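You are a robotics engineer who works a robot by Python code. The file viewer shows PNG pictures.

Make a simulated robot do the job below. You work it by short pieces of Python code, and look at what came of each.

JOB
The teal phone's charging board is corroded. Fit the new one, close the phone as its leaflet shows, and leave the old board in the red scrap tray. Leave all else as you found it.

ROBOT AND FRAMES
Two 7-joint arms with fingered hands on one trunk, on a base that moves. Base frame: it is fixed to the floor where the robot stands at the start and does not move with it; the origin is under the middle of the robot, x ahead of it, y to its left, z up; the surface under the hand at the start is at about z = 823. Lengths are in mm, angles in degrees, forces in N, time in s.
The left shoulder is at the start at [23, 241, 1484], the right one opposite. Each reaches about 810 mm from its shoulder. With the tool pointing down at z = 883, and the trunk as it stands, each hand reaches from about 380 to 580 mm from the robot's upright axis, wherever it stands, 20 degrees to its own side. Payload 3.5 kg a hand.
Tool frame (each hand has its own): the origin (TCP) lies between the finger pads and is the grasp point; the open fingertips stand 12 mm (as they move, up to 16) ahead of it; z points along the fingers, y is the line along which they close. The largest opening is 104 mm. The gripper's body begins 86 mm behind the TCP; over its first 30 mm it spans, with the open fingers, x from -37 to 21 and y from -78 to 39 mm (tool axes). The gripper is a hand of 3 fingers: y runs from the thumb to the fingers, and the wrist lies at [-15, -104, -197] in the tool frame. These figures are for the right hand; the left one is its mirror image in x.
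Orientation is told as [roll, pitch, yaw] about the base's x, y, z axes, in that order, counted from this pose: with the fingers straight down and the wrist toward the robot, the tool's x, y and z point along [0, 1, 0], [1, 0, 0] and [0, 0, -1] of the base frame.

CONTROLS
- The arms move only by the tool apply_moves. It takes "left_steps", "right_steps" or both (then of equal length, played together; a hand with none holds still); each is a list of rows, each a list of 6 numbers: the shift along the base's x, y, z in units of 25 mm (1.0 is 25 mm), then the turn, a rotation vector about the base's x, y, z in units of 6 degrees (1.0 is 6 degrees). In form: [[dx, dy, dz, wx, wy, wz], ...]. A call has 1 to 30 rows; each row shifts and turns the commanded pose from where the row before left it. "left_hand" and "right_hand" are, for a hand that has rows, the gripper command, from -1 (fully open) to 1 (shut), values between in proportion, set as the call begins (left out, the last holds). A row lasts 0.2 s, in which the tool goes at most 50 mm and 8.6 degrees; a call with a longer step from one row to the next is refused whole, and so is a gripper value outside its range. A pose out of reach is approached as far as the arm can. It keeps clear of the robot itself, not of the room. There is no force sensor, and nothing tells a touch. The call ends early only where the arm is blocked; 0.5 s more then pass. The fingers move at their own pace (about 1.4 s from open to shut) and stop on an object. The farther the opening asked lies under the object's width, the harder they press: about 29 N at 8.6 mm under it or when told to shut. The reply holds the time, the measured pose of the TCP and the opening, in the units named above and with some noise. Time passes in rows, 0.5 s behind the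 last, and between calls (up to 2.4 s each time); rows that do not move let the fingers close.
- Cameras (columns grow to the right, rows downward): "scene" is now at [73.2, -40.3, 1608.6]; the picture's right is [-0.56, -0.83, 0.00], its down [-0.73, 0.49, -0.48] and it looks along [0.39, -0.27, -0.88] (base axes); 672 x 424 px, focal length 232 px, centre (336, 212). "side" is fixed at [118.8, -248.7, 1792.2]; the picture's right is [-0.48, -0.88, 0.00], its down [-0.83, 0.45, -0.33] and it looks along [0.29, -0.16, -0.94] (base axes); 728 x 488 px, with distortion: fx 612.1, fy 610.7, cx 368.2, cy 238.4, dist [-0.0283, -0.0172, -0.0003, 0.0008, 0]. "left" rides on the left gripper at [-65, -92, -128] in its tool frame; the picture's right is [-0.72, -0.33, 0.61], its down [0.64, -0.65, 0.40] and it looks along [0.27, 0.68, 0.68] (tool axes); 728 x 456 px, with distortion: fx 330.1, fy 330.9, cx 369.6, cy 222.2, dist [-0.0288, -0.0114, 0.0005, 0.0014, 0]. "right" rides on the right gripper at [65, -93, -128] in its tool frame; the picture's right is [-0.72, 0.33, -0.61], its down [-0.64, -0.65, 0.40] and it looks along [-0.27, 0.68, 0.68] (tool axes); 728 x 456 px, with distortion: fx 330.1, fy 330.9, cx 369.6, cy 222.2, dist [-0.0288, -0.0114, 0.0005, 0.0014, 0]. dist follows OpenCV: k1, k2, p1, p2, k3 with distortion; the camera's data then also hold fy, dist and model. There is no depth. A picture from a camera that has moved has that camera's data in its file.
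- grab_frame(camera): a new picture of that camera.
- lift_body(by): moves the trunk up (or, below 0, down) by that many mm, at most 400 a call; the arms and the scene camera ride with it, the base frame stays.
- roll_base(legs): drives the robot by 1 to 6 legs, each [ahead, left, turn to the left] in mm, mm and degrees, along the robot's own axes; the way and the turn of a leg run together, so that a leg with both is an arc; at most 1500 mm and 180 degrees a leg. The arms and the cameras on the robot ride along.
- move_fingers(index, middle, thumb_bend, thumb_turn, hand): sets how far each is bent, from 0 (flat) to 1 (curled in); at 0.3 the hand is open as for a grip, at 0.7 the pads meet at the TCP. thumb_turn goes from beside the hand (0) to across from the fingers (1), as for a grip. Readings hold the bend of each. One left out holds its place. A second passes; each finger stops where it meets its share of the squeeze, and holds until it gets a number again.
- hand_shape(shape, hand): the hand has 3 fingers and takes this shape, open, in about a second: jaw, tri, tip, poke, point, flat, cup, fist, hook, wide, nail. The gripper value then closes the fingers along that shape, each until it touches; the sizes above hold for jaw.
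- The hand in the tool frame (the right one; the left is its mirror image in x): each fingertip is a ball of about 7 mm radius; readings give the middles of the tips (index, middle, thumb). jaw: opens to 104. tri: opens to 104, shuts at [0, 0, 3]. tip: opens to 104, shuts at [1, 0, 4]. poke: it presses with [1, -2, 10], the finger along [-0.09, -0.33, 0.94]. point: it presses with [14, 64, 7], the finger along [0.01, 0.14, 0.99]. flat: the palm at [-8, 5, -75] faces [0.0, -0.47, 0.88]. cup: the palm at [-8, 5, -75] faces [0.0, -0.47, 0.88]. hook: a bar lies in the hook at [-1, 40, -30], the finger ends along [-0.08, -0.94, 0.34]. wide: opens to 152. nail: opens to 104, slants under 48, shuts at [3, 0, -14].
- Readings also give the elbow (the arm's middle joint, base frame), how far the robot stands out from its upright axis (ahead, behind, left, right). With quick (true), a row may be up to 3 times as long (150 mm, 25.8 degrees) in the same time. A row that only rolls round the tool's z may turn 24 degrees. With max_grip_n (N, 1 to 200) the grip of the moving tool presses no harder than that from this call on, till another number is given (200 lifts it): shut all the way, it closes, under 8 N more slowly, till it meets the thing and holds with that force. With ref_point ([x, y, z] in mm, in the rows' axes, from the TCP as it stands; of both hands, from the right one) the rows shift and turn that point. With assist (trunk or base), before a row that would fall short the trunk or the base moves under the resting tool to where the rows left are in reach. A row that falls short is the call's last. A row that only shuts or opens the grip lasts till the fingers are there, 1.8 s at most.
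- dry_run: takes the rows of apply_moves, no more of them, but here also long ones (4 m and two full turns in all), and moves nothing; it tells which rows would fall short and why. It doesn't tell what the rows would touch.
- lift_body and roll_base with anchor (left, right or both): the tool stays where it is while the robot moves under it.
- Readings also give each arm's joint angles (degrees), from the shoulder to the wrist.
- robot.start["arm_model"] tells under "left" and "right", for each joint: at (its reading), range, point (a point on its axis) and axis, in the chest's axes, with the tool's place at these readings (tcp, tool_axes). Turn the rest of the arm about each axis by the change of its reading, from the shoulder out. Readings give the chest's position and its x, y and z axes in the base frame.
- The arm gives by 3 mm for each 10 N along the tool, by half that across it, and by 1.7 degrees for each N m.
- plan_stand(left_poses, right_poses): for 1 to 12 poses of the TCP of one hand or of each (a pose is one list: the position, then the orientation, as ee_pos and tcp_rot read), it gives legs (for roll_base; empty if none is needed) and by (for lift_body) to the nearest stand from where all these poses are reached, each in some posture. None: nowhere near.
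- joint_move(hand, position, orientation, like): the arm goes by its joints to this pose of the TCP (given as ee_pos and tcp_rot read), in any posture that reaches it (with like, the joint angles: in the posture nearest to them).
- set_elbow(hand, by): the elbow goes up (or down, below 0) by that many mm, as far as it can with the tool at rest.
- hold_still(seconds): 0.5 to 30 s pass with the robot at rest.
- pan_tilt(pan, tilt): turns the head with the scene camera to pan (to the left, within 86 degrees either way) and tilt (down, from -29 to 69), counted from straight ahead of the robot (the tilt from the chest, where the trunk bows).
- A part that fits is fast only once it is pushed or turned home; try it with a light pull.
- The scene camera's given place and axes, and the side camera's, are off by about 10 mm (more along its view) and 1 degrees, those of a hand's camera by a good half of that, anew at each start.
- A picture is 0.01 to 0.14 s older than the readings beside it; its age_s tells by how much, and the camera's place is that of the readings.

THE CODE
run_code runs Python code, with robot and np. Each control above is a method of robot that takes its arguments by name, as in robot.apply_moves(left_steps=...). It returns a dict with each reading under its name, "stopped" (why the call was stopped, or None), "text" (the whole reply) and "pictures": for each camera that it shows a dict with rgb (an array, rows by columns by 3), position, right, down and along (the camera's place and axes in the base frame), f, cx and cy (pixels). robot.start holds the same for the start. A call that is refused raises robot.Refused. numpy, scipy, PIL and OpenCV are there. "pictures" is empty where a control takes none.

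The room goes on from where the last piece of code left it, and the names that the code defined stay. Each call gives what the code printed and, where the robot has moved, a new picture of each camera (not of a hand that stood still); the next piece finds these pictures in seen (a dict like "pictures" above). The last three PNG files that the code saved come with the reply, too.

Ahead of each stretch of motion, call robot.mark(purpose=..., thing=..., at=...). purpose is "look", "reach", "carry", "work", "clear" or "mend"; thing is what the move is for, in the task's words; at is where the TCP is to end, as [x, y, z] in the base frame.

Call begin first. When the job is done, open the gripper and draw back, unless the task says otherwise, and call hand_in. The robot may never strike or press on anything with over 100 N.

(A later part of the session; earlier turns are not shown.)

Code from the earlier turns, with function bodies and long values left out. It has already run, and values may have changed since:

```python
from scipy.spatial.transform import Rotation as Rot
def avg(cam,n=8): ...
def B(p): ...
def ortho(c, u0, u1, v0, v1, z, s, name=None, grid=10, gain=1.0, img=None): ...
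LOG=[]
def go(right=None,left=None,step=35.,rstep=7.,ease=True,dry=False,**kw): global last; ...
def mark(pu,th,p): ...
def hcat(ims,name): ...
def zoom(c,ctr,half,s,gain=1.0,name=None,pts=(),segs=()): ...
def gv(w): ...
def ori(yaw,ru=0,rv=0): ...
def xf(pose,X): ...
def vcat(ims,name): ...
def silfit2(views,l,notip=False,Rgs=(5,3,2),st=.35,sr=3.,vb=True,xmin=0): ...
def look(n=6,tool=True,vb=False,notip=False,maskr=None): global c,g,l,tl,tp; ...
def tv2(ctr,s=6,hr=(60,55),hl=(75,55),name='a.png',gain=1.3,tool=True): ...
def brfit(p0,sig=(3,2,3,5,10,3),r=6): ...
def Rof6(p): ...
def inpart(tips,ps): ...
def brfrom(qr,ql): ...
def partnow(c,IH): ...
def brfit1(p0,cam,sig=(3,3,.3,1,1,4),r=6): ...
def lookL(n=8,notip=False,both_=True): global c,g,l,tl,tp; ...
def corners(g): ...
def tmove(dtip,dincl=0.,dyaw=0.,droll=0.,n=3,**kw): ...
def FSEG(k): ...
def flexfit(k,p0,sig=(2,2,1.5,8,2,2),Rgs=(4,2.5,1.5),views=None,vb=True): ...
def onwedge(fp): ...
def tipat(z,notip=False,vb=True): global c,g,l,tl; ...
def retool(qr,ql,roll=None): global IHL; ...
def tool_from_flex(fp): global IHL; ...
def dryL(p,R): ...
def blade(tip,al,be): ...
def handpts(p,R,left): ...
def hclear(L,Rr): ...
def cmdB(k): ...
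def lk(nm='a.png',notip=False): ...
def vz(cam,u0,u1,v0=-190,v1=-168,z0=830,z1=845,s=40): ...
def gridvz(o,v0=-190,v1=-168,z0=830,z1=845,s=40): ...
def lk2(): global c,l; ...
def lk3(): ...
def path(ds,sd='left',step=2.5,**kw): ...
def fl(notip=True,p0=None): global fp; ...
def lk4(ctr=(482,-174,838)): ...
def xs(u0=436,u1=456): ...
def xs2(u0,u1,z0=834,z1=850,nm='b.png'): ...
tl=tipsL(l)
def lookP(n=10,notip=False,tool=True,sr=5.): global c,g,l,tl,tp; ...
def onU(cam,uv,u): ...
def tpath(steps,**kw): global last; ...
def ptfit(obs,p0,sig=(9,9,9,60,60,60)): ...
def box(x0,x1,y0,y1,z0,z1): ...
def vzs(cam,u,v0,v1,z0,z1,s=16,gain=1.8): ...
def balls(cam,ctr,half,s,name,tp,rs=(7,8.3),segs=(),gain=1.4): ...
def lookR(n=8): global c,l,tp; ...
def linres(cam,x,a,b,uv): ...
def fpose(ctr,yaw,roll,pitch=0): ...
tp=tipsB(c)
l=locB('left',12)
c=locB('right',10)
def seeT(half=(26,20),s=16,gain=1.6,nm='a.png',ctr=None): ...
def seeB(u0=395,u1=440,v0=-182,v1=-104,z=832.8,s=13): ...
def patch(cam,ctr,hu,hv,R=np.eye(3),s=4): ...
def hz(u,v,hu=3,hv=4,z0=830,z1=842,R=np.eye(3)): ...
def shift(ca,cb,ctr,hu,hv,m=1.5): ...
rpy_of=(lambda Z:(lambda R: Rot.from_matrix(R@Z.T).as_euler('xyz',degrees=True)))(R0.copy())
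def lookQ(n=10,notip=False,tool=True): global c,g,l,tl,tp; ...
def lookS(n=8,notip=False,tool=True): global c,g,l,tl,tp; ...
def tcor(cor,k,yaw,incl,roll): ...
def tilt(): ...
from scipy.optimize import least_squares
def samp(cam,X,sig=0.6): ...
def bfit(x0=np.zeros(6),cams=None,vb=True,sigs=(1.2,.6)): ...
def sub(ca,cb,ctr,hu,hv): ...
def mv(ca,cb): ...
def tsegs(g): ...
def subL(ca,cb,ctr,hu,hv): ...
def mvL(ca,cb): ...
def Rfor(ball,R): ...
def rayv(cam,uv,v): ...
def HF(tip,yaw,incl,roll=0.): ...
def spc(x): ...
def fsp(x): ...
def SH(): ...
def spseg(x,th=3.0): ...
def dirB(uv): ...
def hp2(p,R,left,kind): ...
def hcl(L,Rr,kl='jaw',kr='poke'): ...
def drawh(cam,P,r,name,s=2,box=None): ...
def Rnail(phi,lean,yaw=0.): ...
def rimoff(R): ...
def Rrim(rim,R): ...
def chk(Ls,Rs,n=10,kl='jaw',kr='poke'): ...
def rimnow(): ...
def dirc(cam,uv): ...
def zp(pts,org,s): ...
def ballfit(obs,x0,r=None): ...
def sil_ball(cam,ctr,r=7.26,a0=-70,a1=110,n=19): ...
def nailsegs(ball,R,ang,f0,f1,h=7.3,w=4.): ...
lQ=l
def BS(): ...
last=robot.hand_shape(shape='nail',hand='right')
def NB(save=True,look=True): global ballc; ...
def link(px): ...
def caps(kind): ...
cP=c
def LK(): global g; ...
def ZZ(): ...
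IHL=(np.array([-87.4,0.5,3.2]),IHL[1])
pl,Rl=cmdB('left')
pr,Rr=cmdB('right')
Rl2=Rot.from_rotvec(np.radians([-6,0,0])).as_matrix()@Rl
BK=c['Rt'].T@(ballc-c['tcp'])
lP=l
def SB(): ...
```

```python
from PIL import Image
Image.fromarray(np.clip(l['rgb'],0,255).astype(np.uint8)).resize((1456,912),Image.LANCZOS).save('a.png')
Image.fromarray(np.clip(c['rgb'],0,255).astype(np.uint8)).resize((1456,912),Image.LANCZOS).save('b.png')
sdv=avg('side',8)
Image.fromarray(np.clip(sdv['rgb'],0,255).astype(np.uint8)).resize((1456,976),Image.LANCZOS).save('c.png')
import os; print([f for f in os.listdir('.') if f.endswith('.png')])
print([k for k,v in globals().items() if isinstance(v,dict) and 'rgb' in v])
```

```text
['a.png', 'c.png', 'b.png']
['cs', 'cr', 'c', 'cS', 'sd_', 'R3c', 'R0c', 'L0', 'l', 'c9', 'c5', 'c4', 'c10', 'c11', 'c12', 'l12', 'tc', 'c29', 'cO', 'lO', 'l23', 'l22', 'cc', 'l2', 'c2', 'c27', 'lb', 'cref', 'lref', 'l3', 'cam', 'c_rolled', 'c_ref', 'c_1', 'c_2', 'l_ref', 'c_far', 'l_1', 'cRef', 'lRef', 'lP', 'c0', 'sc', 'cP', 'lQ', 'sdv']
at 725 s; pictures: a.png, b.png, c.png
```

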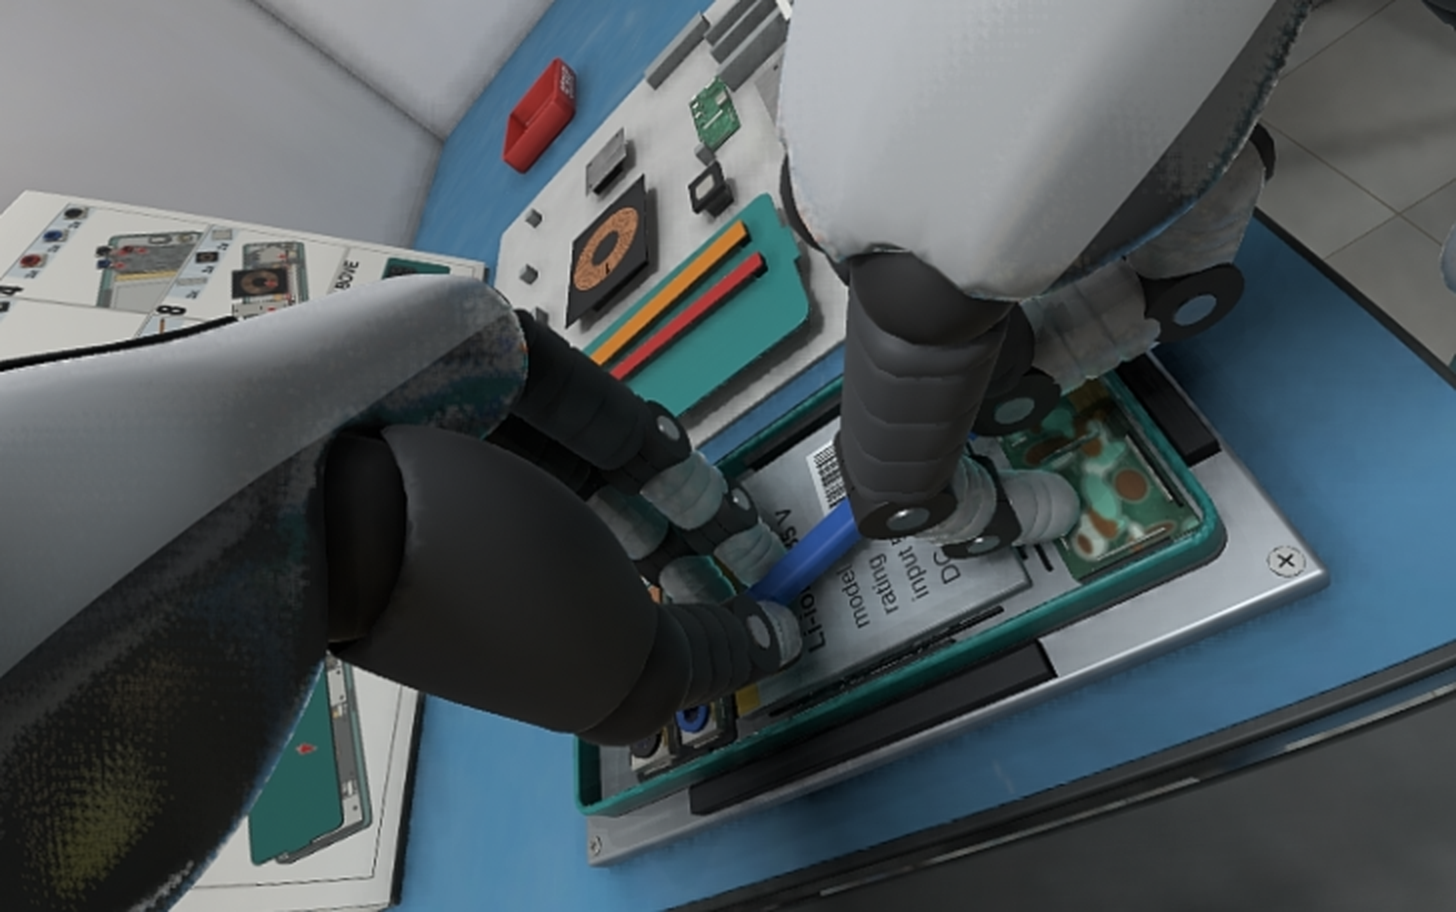

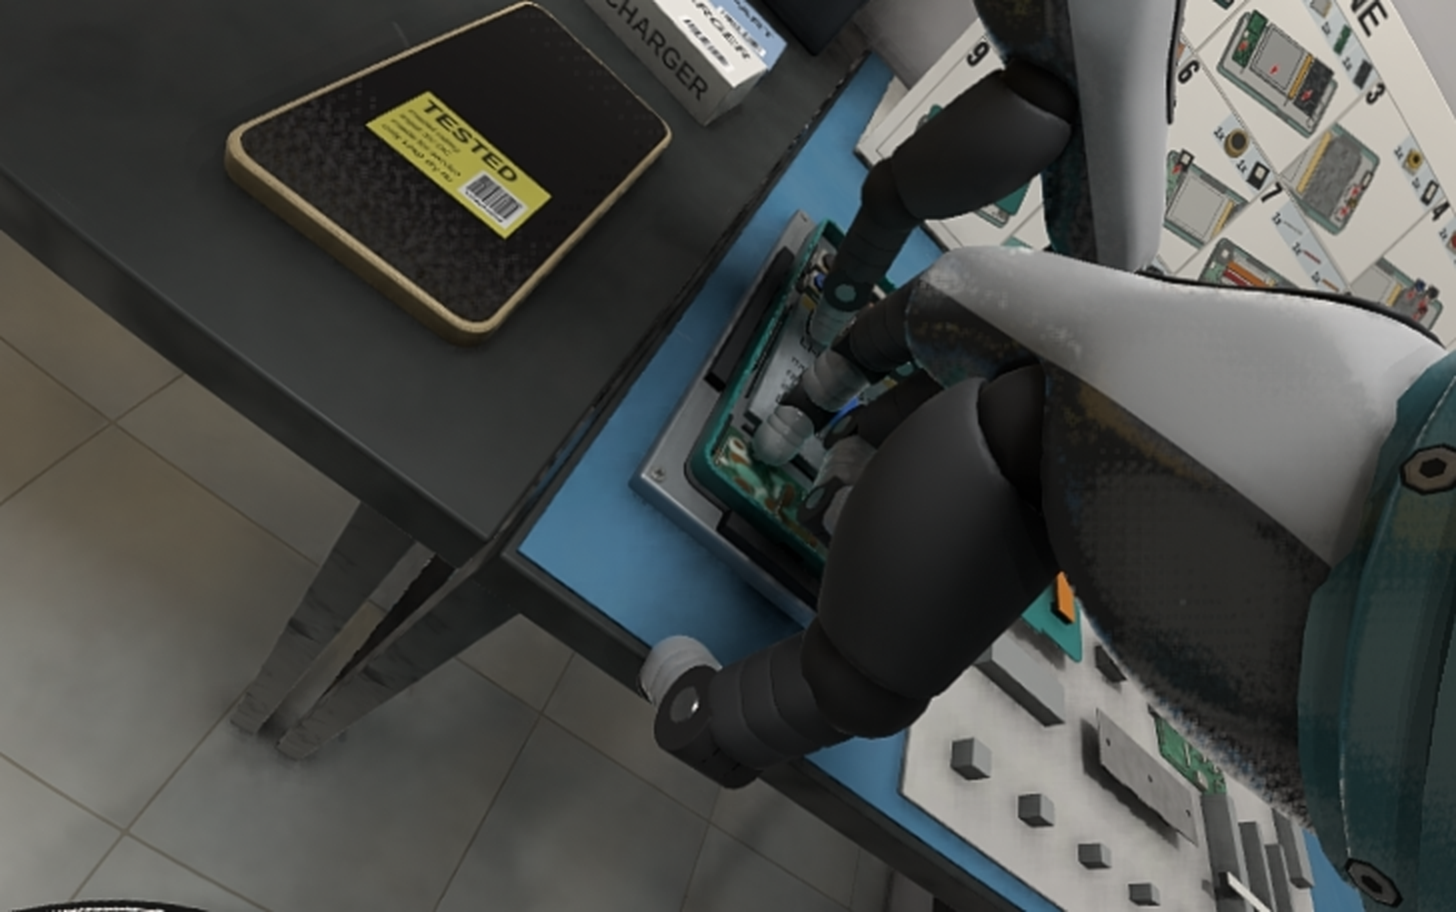

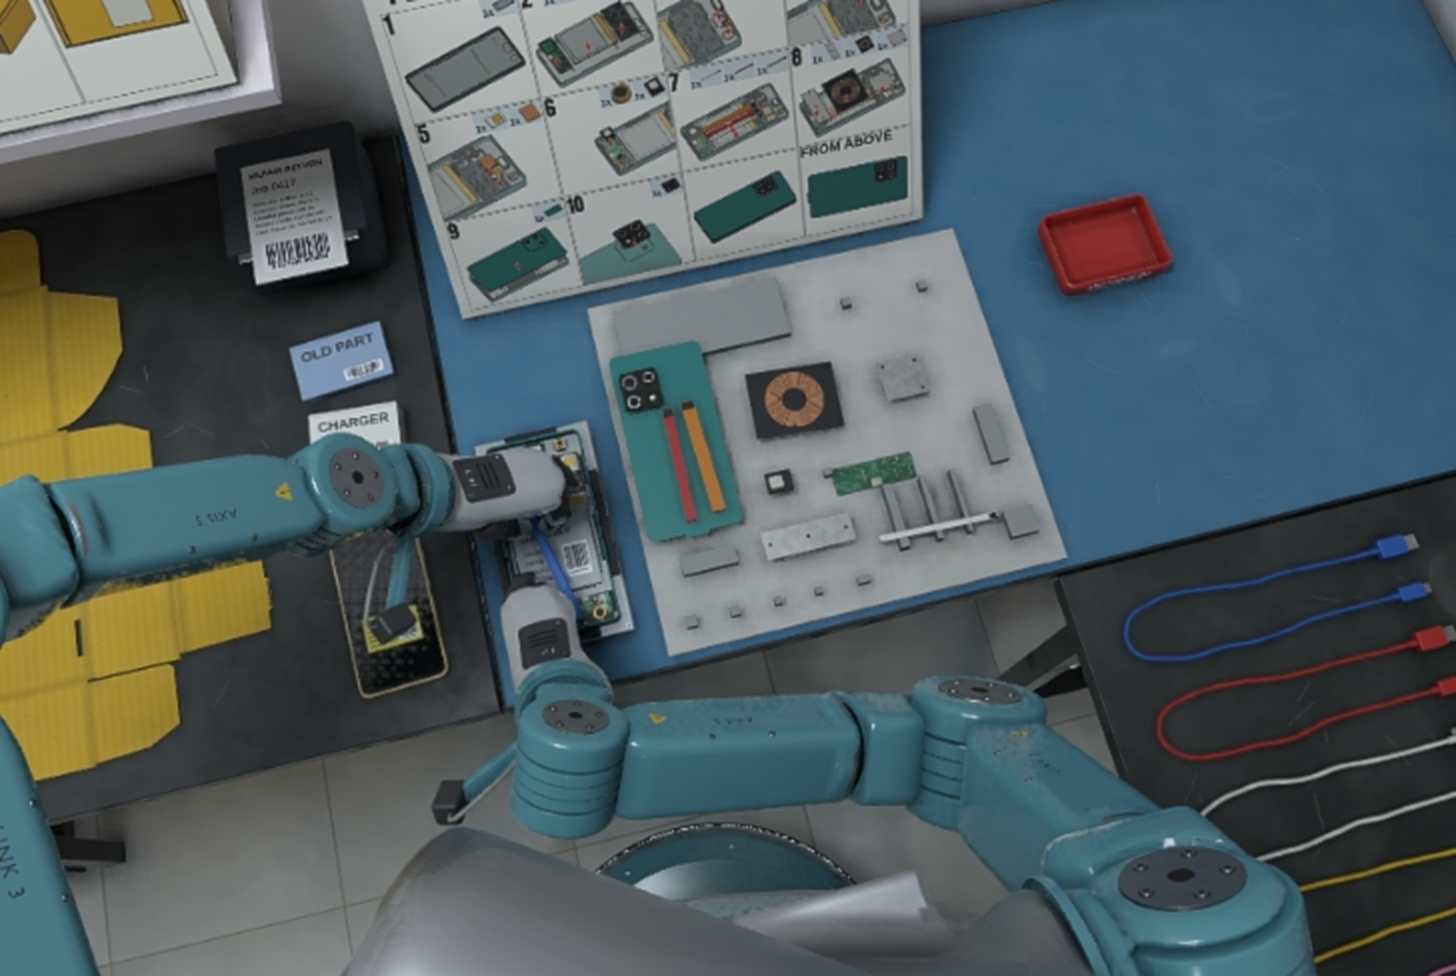

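```python
mark('work','old charging board',(374,-122.5,836))
path([(-5,0,0)],sd='right')
NB(); SB()
```

```text
right t 725.8 bench [ 377.58 -120.55  834.7 ] [ 0.3  -1.5  -0.08] w 62.4 tips [[-0.3, 43.4, -3.1], [-8.5, -4.0, -46.8], [0.7, -39.0, -3.2]] bend [0.45, 0.93, 0.38, 1.0] stop None []
R [ 376.68 -122.68  836.33] idx [ 419.98 -123.12  840.56] th [ 337.61 -121.87  838.52] | L [ 488.02 -132.79  848.12] -cmd [ 1.52 -0.55  3.45] model [ 402.44 -149.84  842.19]
ball [ 418.84 -122.48  839.94] defl [ 4.15 -0.54 -0.69] med 0.19 R-cmd [4.33 0.62 1.  ]
origin (489, 208) s 9; origin (350, 189) s 12; [('farL', [-0.2, 0.0]), ('nearL', [-0.2, 0.0]), ('rib', [-0.2, 0.1])]
at 726 s; pictures: scene, right, side, a.png
```

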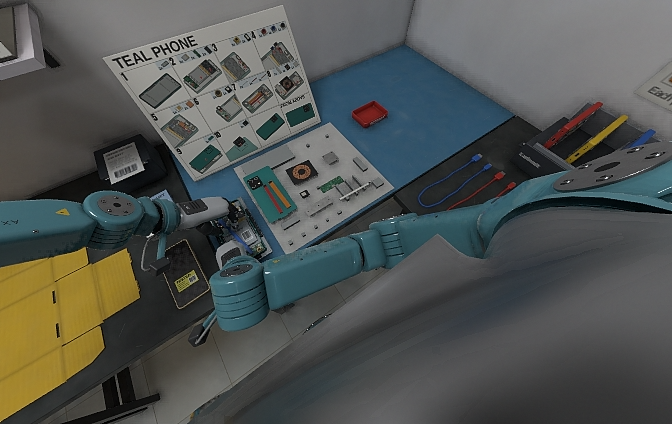

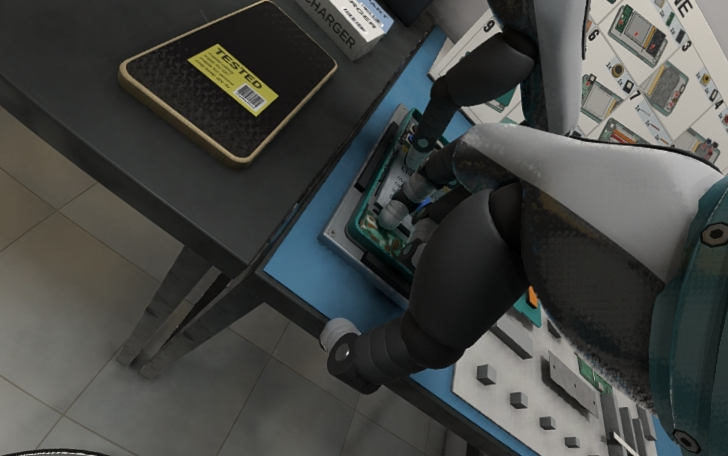

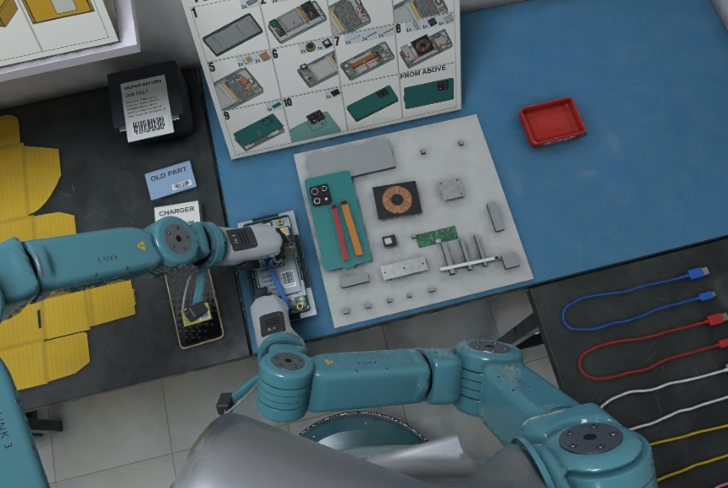

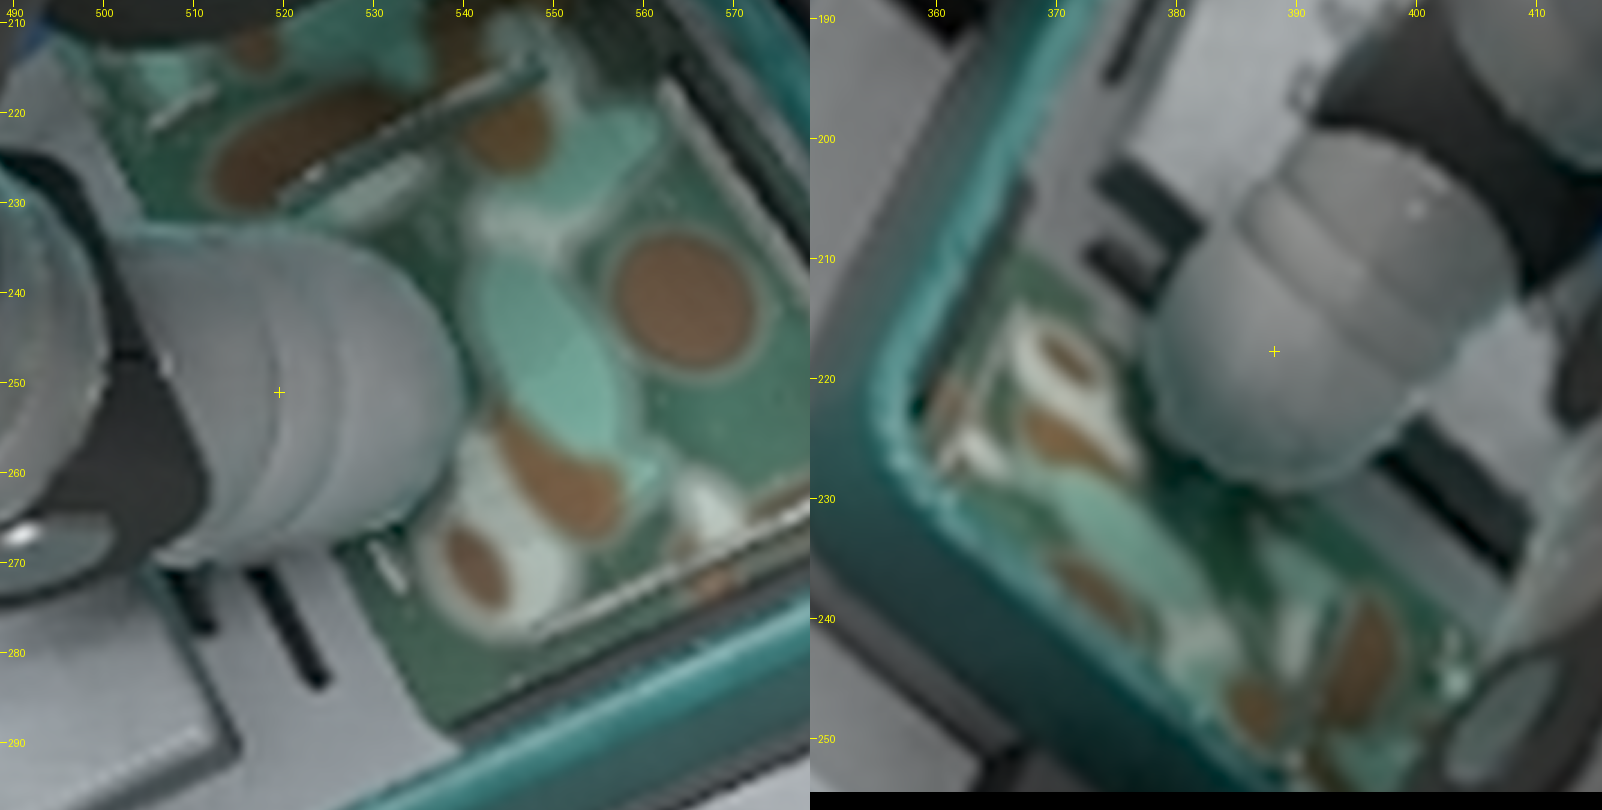

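```python
path([(-1.8,0,2.5),(-0.5,0,7.5)],sd='right',step=2.6)
NB(); SB()
```

```text
right t 727.3 bench [ 371.22 -120.37  845.3 ] [ 0.1  -1.   -0.18] w 62.0 tips [[0.2, 37.1, -2.1], [-8.5, -4.0, -46.8], [0.7, -39.0, -3.2]] bend [0.49, 0.93, 0.38, 1.0] stop None []
R [ 370.69 -122.25  845.7 ] idx [ 407.75 -122.22  848.45] th [ 331.64 -121.39  848.23] | L [ 487.78 -132.9   848.66] -cmd [ 1.28 -0.67  3.99] model [ 402.26 -150.17  842.54]
ball [ 408.05 -121.77  848.84] defl [-0.68 -0.22 -0.83] med 0.1 R-cmd [0.64 1.05 0.37]
origin (489, 209) s 9; origin (344, 189) s 12; [('farL', [0.0, -0.1]), ('nearL', [-0.2, 0.5]), ('rib', [0.0, -0.1])]
at 727 s; pictures: scene, right, side, a.png
```

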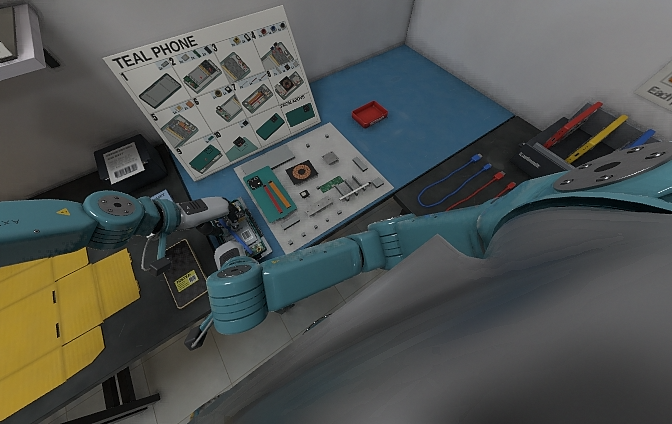

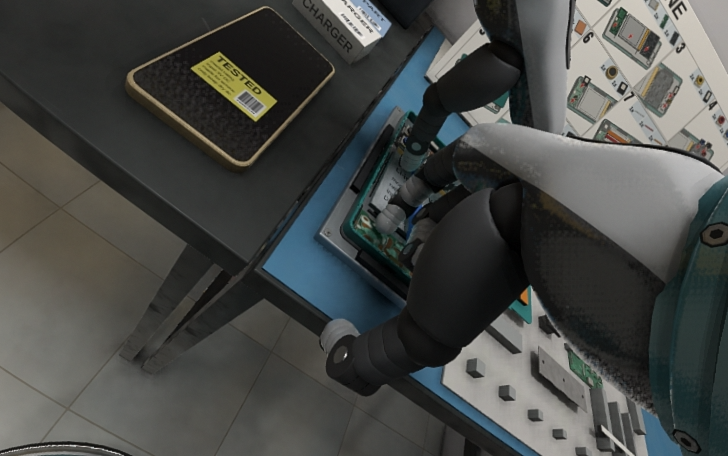

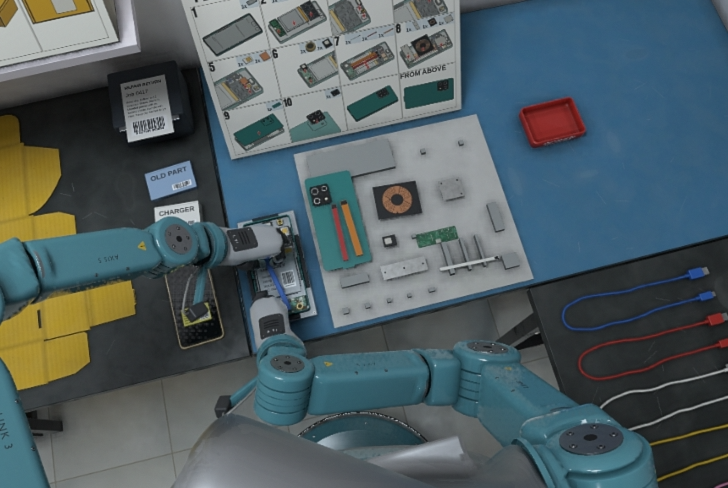

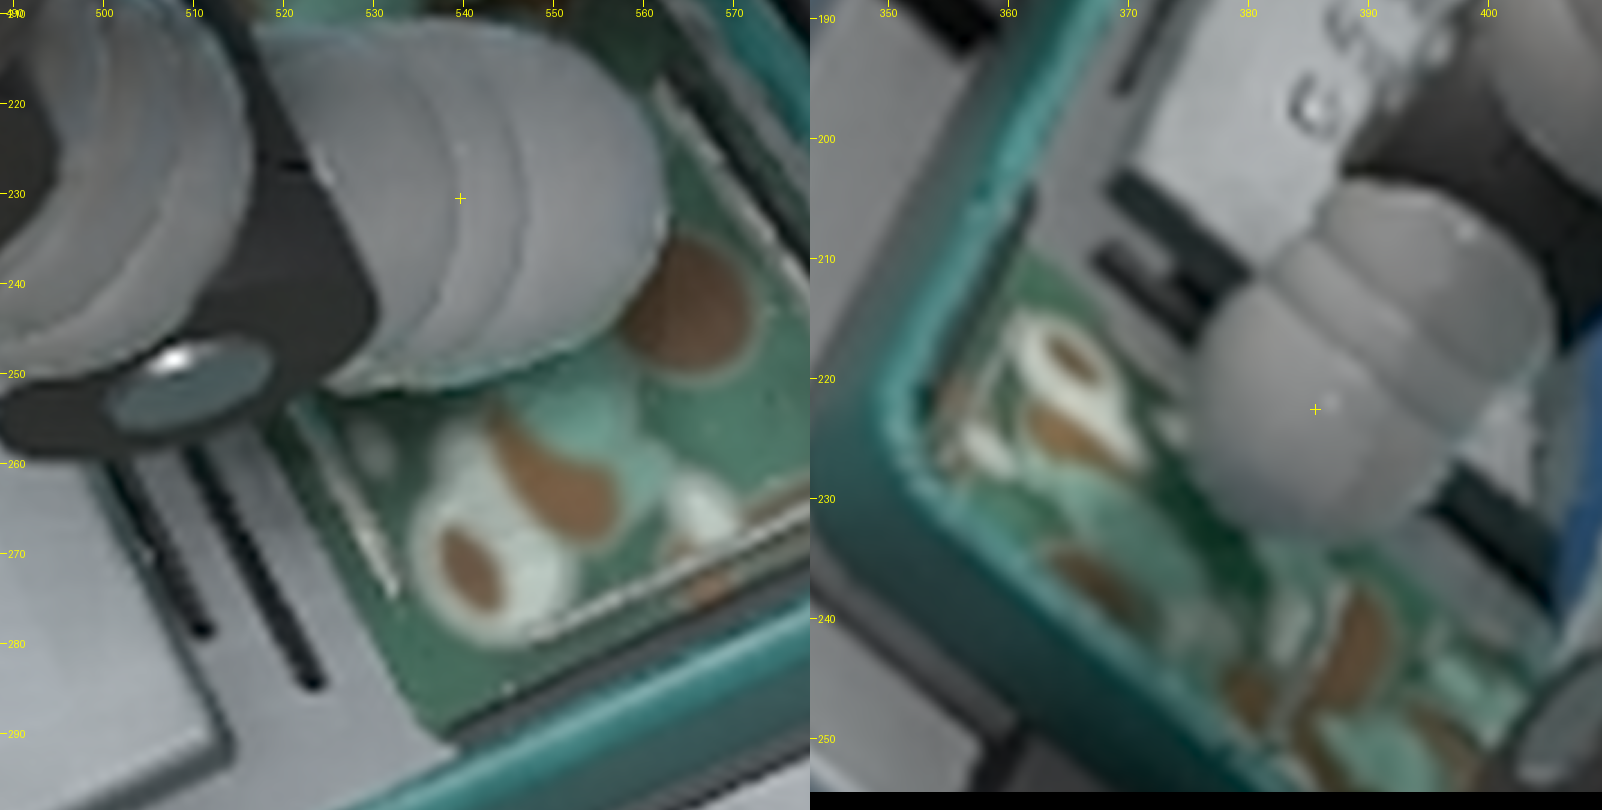

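```python
for nm in ['cref','lref','l3','c_rolled','c_ref','c_1','c_2','l_ref','c_far','l_1','cRef','lRef','lP','cP','lQ','c0']:
    k=globals()[nm]; print(nm,np.round(k.get('tcp',[0,0,0]),0))
ims=[ortho(globals()[nm],388,440,-188,-98,832.7,6,None,False,1.4) for nm in ('lQ','lP','lRef')]
print([type(i) for i in ims])
```

```text
cref [ 414. -145.  844.]
lref [ 516. -145.  864.]
l3 [ 514. -128.  859.]
c_rolled [ 439. -288.  879.]
c_ref [ 414. -150.  845.]
c_1 [ 439. -288.  879.]
c_2 [ 439. -288.  879.]
l_ref [ 515. -137.  869.]
c_far [ 439. -288.  879.]
l_1 [ 515. -137.  869.]
cRef [ 437. -189.  865.]
lRef [ 499. -153.  852.]
lP [ 488. -133.  849.]
cP [ 377. -219.  862.]
lQ [ 516. -109.  864.]
c0 [ 454. -150.  831.]
[<class 'PIL.Image.Image'>, <class 'PIL.Image.Image'>, <class 'PIL.Image.Image'>]
at 727 s; pictures: none, as the robot has not moved
```

```python
ims=[ortho(globals()[nm],388,434,-188,-98,832.7,9,None,0,1.5) for nm in ('lref','l_ref','lRef','lQ','lP','l')]
vcat([hcat(ims[:2],'t.png') or Image.open('t.png').copy(),hcat(ims[2:4],'t.png') or Image.open('t.png').copy(),hcat(ims[4:],'t.png') or Image.open('t.png').copy()],'a.png')
os.remove('t.png')
```

```text
at 727 s; pictures: a.png
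```

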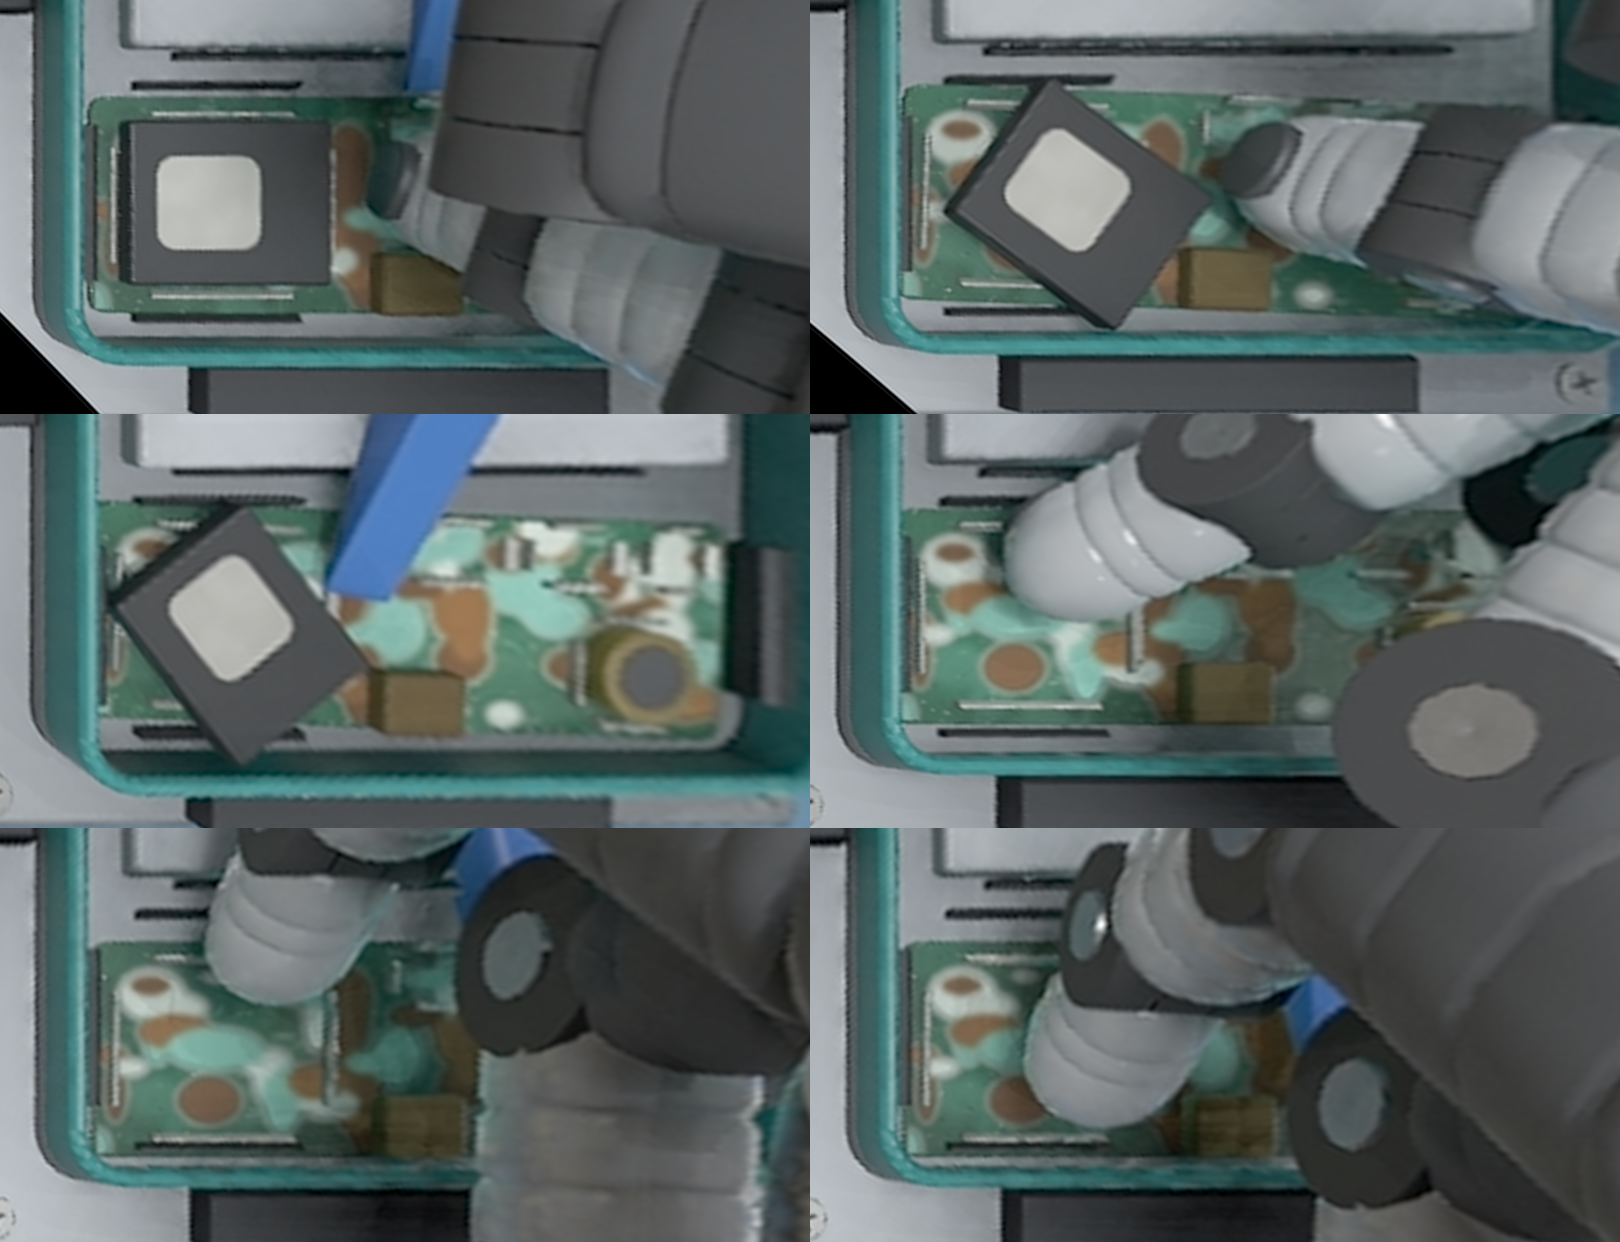

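```python
for k in (lQ,lP,l,cP,c): print(B(k['position']).round(1))
def relshift(a,b,ctr,hu,hv,d0=(-2.1,0),z=832.7,sig=.5):
    uu,vv=np.meshgrid(np.arange(-hu,hu+.01,.2),np.arange(-hv,hv+.01,.2))
    X=np.stack([ctr[0]+uu.ravel(),ctr[1]+vv.ravel(),np.full(uu.size,z)],1)
    r0=samp(a,X,sig); r0=(r0-r0.mean(0))/r0.std()
    def f(d):
        s=samp(b,X+[d[0],d[1],0],sig); s=(s-s.mean(0))/s.std(); return (s-r0).ravel()
    r=least_squares(f,d0,diff_step=None,loss='soft_l1',f_scale=.3)
    return r.x.round(2),np.sqrt((r.fun**2).mean()).round(2)
for nm,ctr,hu,hv in (('disk',(405.5,-120.3),3.2,4.2),('farspot',(417.3,-114.5),2.6,2.5),('mid',(413,-115),2,2.5),('white',(408.5,-113),2,1.6),('orange2',(407.5,-131),2,1.5),('teal',(410.5,-140),2.6,3)):
    print(nm,relshift(lQ,lP,ctr,hu,hv))
```

```text
[403.4 -42.4 959. ]
[402.7 -57.8 964.7]
[402.2 -58.4 964.5]
[ 272.  -156.5  991.2]
[265.8 -60.3 974.7]
disk (array([-2.13, -0.6 ]), np.float32(0.36))
farspot (array([-2.08, -0.56]), np.float32(0.25))
mid (array([-2.04, -0.67]), np.float32(0.24))
white (array([-2.12, -0.43]), np.float32(0.13))
orange2 (array([-2.13, -0.69]), np.float32(0.07))
teal (array([-2.21, -0.95]), np.float32(0.25))
at 727 s; pictures: none, as the robot has not moved
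```

```python
ims=[ortho(k,390,432,-160,-100,832.7,13,None,0,1.5) for k in (lQ,lP,cP,c)]
hcat(ims[:2],'a.png'); hcat(ims[2:],'b.png')
def grid(u0,u1,v0,v1,s=.25):
    uu,vv=np.meshgrid(np.arange(u0,u1,s),np.arange(v0,v1,s)); return np.stack([uu.ravel(),vv.ravel(),np.full(uu.size,832.7)],1)
regs=[grid(403,409.5,-130,-112.5),grid(409.5,420,-117,-112.5),grid(400,404,-110.3,-108.8),grid(408,413,-143,-136.5),grid(402,406,-138,-134)]
X0=np.vstack(regs); C0=np.array([411.5,-125,832.7])
for tgt,nm in((lP,'lP'),):
    r0=[samp(lQ,R_,.5) for R_ in regs]
    def f(x):
        o=[]
        for R_,r in zip(regs,r0):
            X=xf(fpose(C0+x[:3],x[3],x[4],x[5]),R_-C0); s=samp(tgt,X,.5); o.append(((s-s.mean(0))/s.std()-(r-r.mean(0))/r.std()).ravel())
        return np.concatenate(o)
    r=least_squares(f,[-2.1,-.6,0,0,0,0],loss='soft_l1',f_scale=.3,diff_step=None,x_scale=[1,1,1,2,2,2])
    J=r.jac; print(nm,r.x.round(2),np.sqrt((r.fun**2).mean()).round(2),(np.sqrt(np.diag(np.linalg.inv(J.T@J)))*np.sqrt((r.fun**2).mean())*6).round(2))
```

```text
lP [-2.12 -0.67 -0.1  -0.13 -0.66 -0.39] 0.3 [0.04 0.27 0.53 0.18 0.65 1.18]
at 727 s; pictures: a.png, b.png
```

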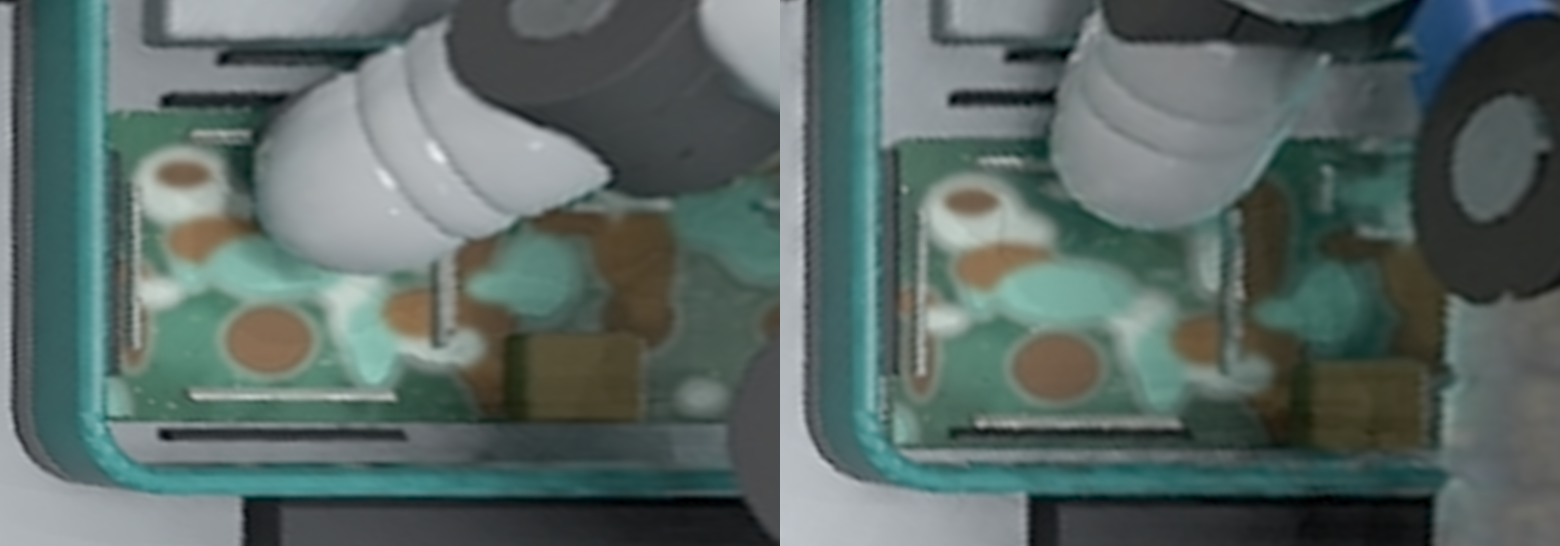

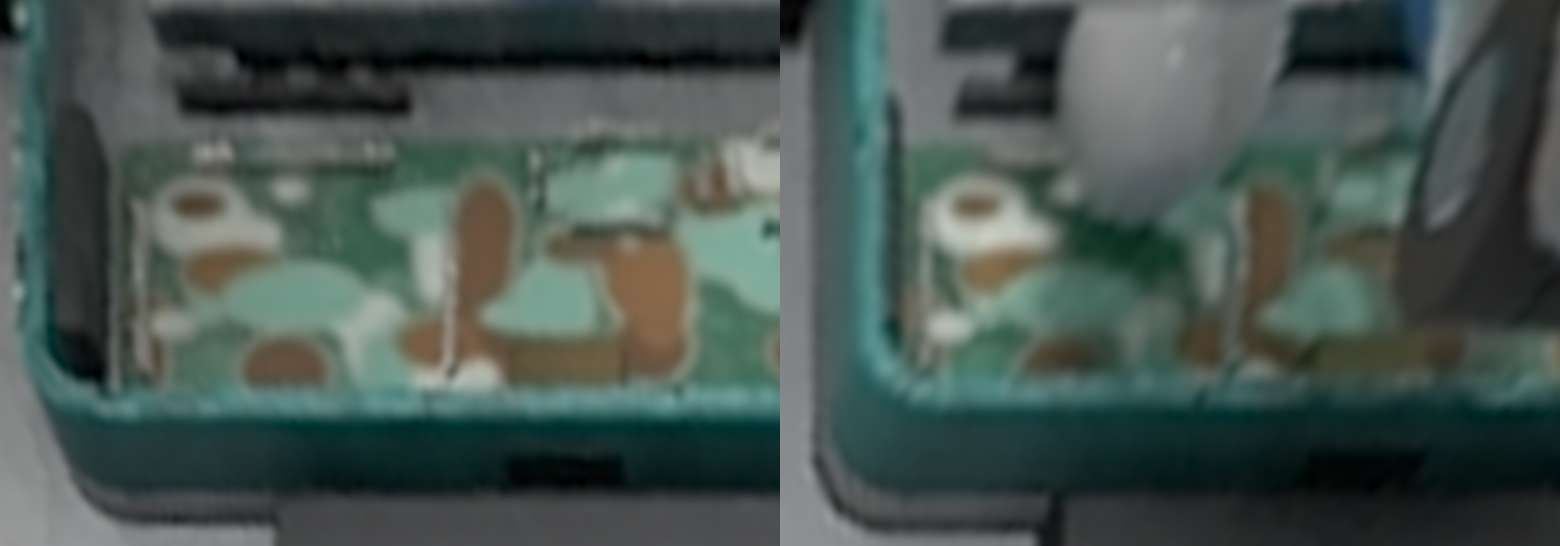

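```python
# history of tips vs opening in nail shape
import collections
T=collections.defaultdict(list)
for r in LOG:
    if 'right_shape' in r and r['right_shape']=='nail':
        T[int(round(r['right_width']/2)*2)].append(np.r_[r['right_fingertips'][0],r['right_fingertips'][2],r['right_bend'][0],r['right_bend'][2]])
for k in sorted(T): print(k,len(T[k]),np.median(T[k],0).round(2))
print(cmdB('left')[0],rpy_of(cmdB('left')[1]),cmdB('right')[0],rpy_of(cmdB('right')[1]))
print(last['text'])
```

```text
0 1 [  4.7    5.   -14.1    3.3   -8.1  -15.5    0.77   1.  ]
2 13 [  3.4    7.   -12.9    2.3  -10.7  -15.1    0.75   0.5 ]
4 11 [  3.9    7.8  -13.6    3.2  -11.3  -15.1    0.75   0.5 ]
6 1 [  2.9    9.9  -14.4    4.4  -13.   -15.1    0.75   0.5 ]
12 3 [  2.4   12.6  -14.4    2.   -13.3  -16.     0.73   0.5 ]
16 6 [  2.7   15.   -12.9    2.1  -17.65 -14.1    0.73   0.5 ]
18 21 [  2.7   15.8  -13.9    1.8  -16.6  -15.2    0.72   0.5 ]
20 4 [  2.3   17.35 -14.3    2.4  -18.2  -14.95   0.72   0.5 ]
22 1 [  2.7   16.6  -13.2    1.5  -16.9  -15.2    0.72   0.5 ]
24 6 [  1.7   19.5  -14.3    3.5  -21.   -16.1    0.71   0.5 ]
26 2 [  1.95  19.55 -13.15   2.9  -22.8  -14.7    0.72   0.5 ]
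28 2 [  1.85  20.25 -13.6    2.4  -23.   -15.2    0.71   0.5 ]
30 1 [  2.    21.   -14.5    0.8  -25.2  -14.8    0.71   0.5 ]
32 55 [  1.4  23.  -14.1   1.3 -24.1 -14.7   0.7   0.5]
34 10 [  2.1   24.4  -13.65   2.   -25.1  -15.1    0.69   0.48]
36 15 [  2.3   23.2  -14.1    0.8  -26.8  -15.5    0.68   0.45]
38 1 [  2.2   25.7  -13.7    2.2  -25.   -15.1    0.66   0.43]
40 10 [  1.8   27.5  -13.3    1.   -28.1  -14.6    0.65   0.42]
42 10 [  0.85  28.1  -13.5    0.5  -29.2  -14.95   0.63   0.41]
44 1 [  0.6   28.8  -14.3    1.3  -30.1  -15.4    0.63   0.4 ]
46 1 [  1.    29.7  -14.6    0.5  -29.4  -15.3    0.61   0.41]
48 1 [  0.6   30.7  -14.2    0.8  -31.2  -12.8    0.6    0.39]
52 3 [  1.2   27.   -11.7    0.3  -33.6  -12.     0.63   0.38]
54 9 [  0.3   32.7   -9.     0.2  -34.1  -10.     0.56   0.38]
56 23 [  0.    35.3   -7.8   -0.1  -36.2   -8.5    0.53   0.38]
58 5 [  0.    36.3   -6.7   -0.2  -36.4   -8.5    0.52   0.38]
60 2 [ -0.1   36.35  -4.45  -0.15 -36.75  -5.9    0.51   0.38]
62 6 [  0.25  38.4   -3.3    0.7  -39.    -3.2    0.49   0.38]
64 15 [ -0.1   38.9   -1.3    0.2  -40.9   -2.7    0.47   0.39]
66 1 [  0.5   39.7   -0.4    0.2  -40.9   -2.7    0.47   0.39]
78 8 [  0.5   47.     4.3    0.5  -48.2    3.     0.39   0.4 ]
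80 3 [  0.1   47.3    3.9    0.4  -47.7    3.9    0.39   0.39]
84 1 [  0.7   46.8    4.1    0.4  -47.7    3.9    0.38   0.39]
88 1 [  1.2   45.7    6.1    0.5  -48.     3.4    0.37   0.39]
96 2 [  0.    54.2    3.5    0.15 -56.2    2.     0.32   0.34]
98 1 [ -1.1   57.2    3.3    0.9  -56.8    2.2    0.31   0.33]
[ 486.5  -132.24  844.67] [  1.78  -2.84 -78.97] [ 370.05 -123.3   845.33] [ 0. -1. -0.]
time_s: 727.3
left_ee_pos: [437.8, -253.1, 847.7]
left_tcp_rot: [1.8, -2.4, -94.0]
left_width: 3.2
left_shape: jaw
left_bend: [0.7, 0.7, 0.66, 1.0]
left_fingertips: [[-7.2, 6.6, 4.2], [10.8, 6.9, 3.7], [0.0, -10.9, 2.1]]
left_joint angles: [107.1, 15.9, -141.9, 93.5, -8.6, 6.3, 99.6]
left_elbow: [399.0, 41.4, 1244.6]
right_ee_pos: [328.1, -211.3, 845.3]
right_tcp_rot: [0.1, -1.0, -15.0]
right_width: 62.0
right_shape: nail
right_bend: [0.49, 0.93, 0.38, 1.0]
right_fingertips: [[0.2, 37.1, -2.1], [-8.5, -4.0, -46.8], [0.7, -39.0, -3.2]]
right_joint angles: [31.0, 3.0, -72.2, 113.0, -12.7, -105.8, 69.0]
right_elbow: [109.6, -440.5, 940.4]
right joints allow a turn about the tool's z of: [20.0, -170.0]
trunk travel left (down, up): [-312.0, 442.0]
robot x, y, heading: [-23.2, -167.6, -14.5]
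stands out: [500.0, 240.0, 378.0, 302.0]
chest position: [20.1, -178.8, 1218.8]
chest axes: [[0.9621, -0.2463, -0.1172], [0.248, 0.9688, -0.0002], [0.1136, -0.0288, 0.9931]]
head pan, tilt: [-34.0, 61.6]
at 727 s; pictures: none, as the robot has not moved
```

```python
RTH=ori(0,0,-4); TK=np.array([0.2,-35,-9.3])
def Tfor(ball,R): return (np.array(ball,float)-R@TK,R)
L0_=cmdB('left'); R0_=cmdB('right')
L1_=(np.array([533,-122,862.]),ori(-84,0,-4)); L2_=(np.array([535,-40,880.]),ori(-90,0,-6)); L3_=(np.array([515,-22,875.]),ori(-90,0,-6))
R1_=(np.array([372,-123,852.]),R0_[1]); R2_=(np.array([390,-123,853.]),RTH); R3_=Tfor((417.5,-122,847.5),RTH)
R2b=(np.array([444,-123,851.]),RTH)
chk([L0_,L1_,L2_,L3_,L3_],[R0_,R1_,R2_,R2b,R3_],6,'jaw','n57')
print(R3_[0])
for Lp in (L1_,L2_,L3_): print((Lp[0]+Lp[1]@IHL[0]).round(1),(Lp[0]+Lp[1]@np.array([-65,-92,-128])).round(0))
go(right=[R1_,R2_,R2b,R3_],left=[L1_,L2_,L3_],dry=True)
```

```text
[(40, 843, 832), (50, 844, 836), (57, 845, 839), (63, 847, 843), (70, 848, 846), (76, 849, 850), (76, 849, 850), (82, 849, 853), (77, 849, 857), (76, 849, 860), (77, 849, 864), (81, 848, 867), (81, 848, 867), (70, 848, 866), (61, 848, 865), (54, 847, 864), (49, 847, 863), (46, 846, 862), (46, 846, 862), (45, 844, 862), (44, 842, 862), (43, 840, 862), (42, 838, 862), (42, 836, 862)]
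[ 453.06 -122.2   840.66]
[ 446.6 -131.6  852.7] [450. -37. 985.]
[448.4 -40.5 867.7] [ 457.   52. 1001.]
[428.4 -22.5 862.7] [437.  70. 996.]
6 every row is in reach
left fingertips at the last pose, as now bent (base frame): [[485.0, -159.0, 870.0], [502.0, -164.0, 872.0], [496.0, -144.0, 873.0]]
right fingertips at the last pose, as now bent (base frame): [[443.0, -242.0, 845.0], [399.0, -239.0, 886.0], [370.0, -222.0, 840.0]]
at 727 s; pictures: scene, side
```

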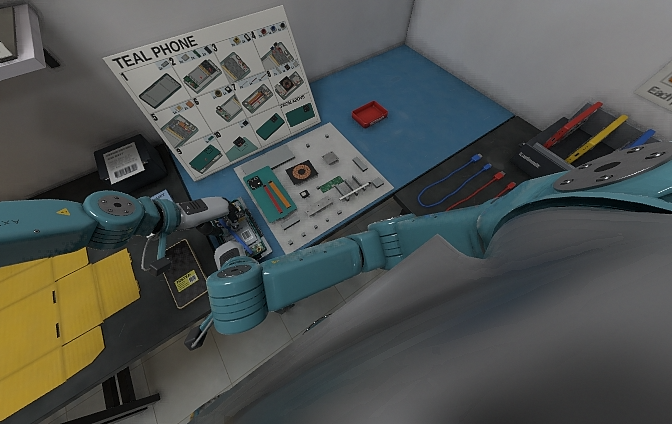

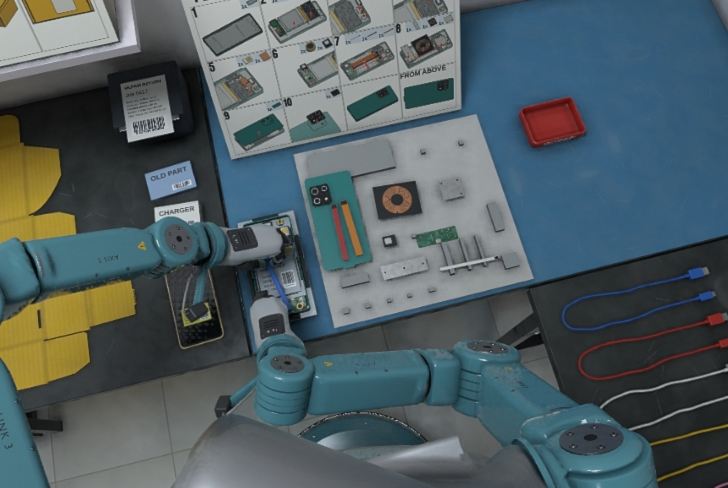

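```python
L3_=(np.array([503,-42,868.]),ori(-90,0,-4))
chk([L2_,L3_,L3_],[R1_,R1_,R3_],5,'jaw','n57')
mark('mend','old charging board',R3_[0])
go(left=[L1_,(np.array([535,-55,872.]),ori(-90,0,-4)),L3_],right=[R1_],step=30)
go(right=[(np.array([425,-123,853.]),RTH),R2b,R3_],step=22,right_hand=gv(55))
lookS(tool=False)
hcat([zoom(l,(415,-121,840),(45,45),9,gain=1.4,pts=[tp[2]]),zoom(c,(415,-121,840),(45,45),9,gain=1.5,pts=[tp[2]])],'a.png')
```

```text
[(95, 849, 867), (88, 849, 864), (80, 849, 861), (73, 849, 859), (66, 849, 856), (66, 849, 856), (51, 846, 856), (37, 843, 856), (27, 839, 856), (19, 836, 856)]
right t 729.4 bench [ 372.46 -121.91  850.9 ] [ 0.1  -1.   -0.18] w 62.4 tips [[0.0, 38.0, -3.0], [-8.5, -4.0, -46.8], [0.7, -39.0, -3.2]] bend [0.49, 0.93, 0.38, 1.0] stop None []
left t 729.4 bench [504.74 -44.41 867.4 ] [  4.3    0.3  -89.88] w 3.0 tips [[-7.2, 6.6, 4.2], [10.8, 6.9, 3.7], [-0.3, -10.4, 2.7]] bend [0.69, 0.7, 0.67, 1.0] stop None []
right t 731.0 bench [ 454.29 -119.61  840.6 ] [-0.1  -3.9  -0.28] w 54.7 tips [[0.1, 34.1, -8.3], [-8.5, -4.0, -46.8], [0.4, -35.3, -10.2]] bend [0.54, 0.93, 0.38, 1.0] stop None []
R [ 453.97 -119.52  840.42] idx [ 487.44 -119.64  850.98] th [ 418.07 -118.88  848.24] | L [504.42 -43.3  867.51] -cmd [ 1.42 -1.3  -0.49] model [417.48 -43.66 857.97]
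origin (411, 71) s 9; origin (296, 293) s 9;
at 731 s; pictures: scene, right, left, side, a.png
```

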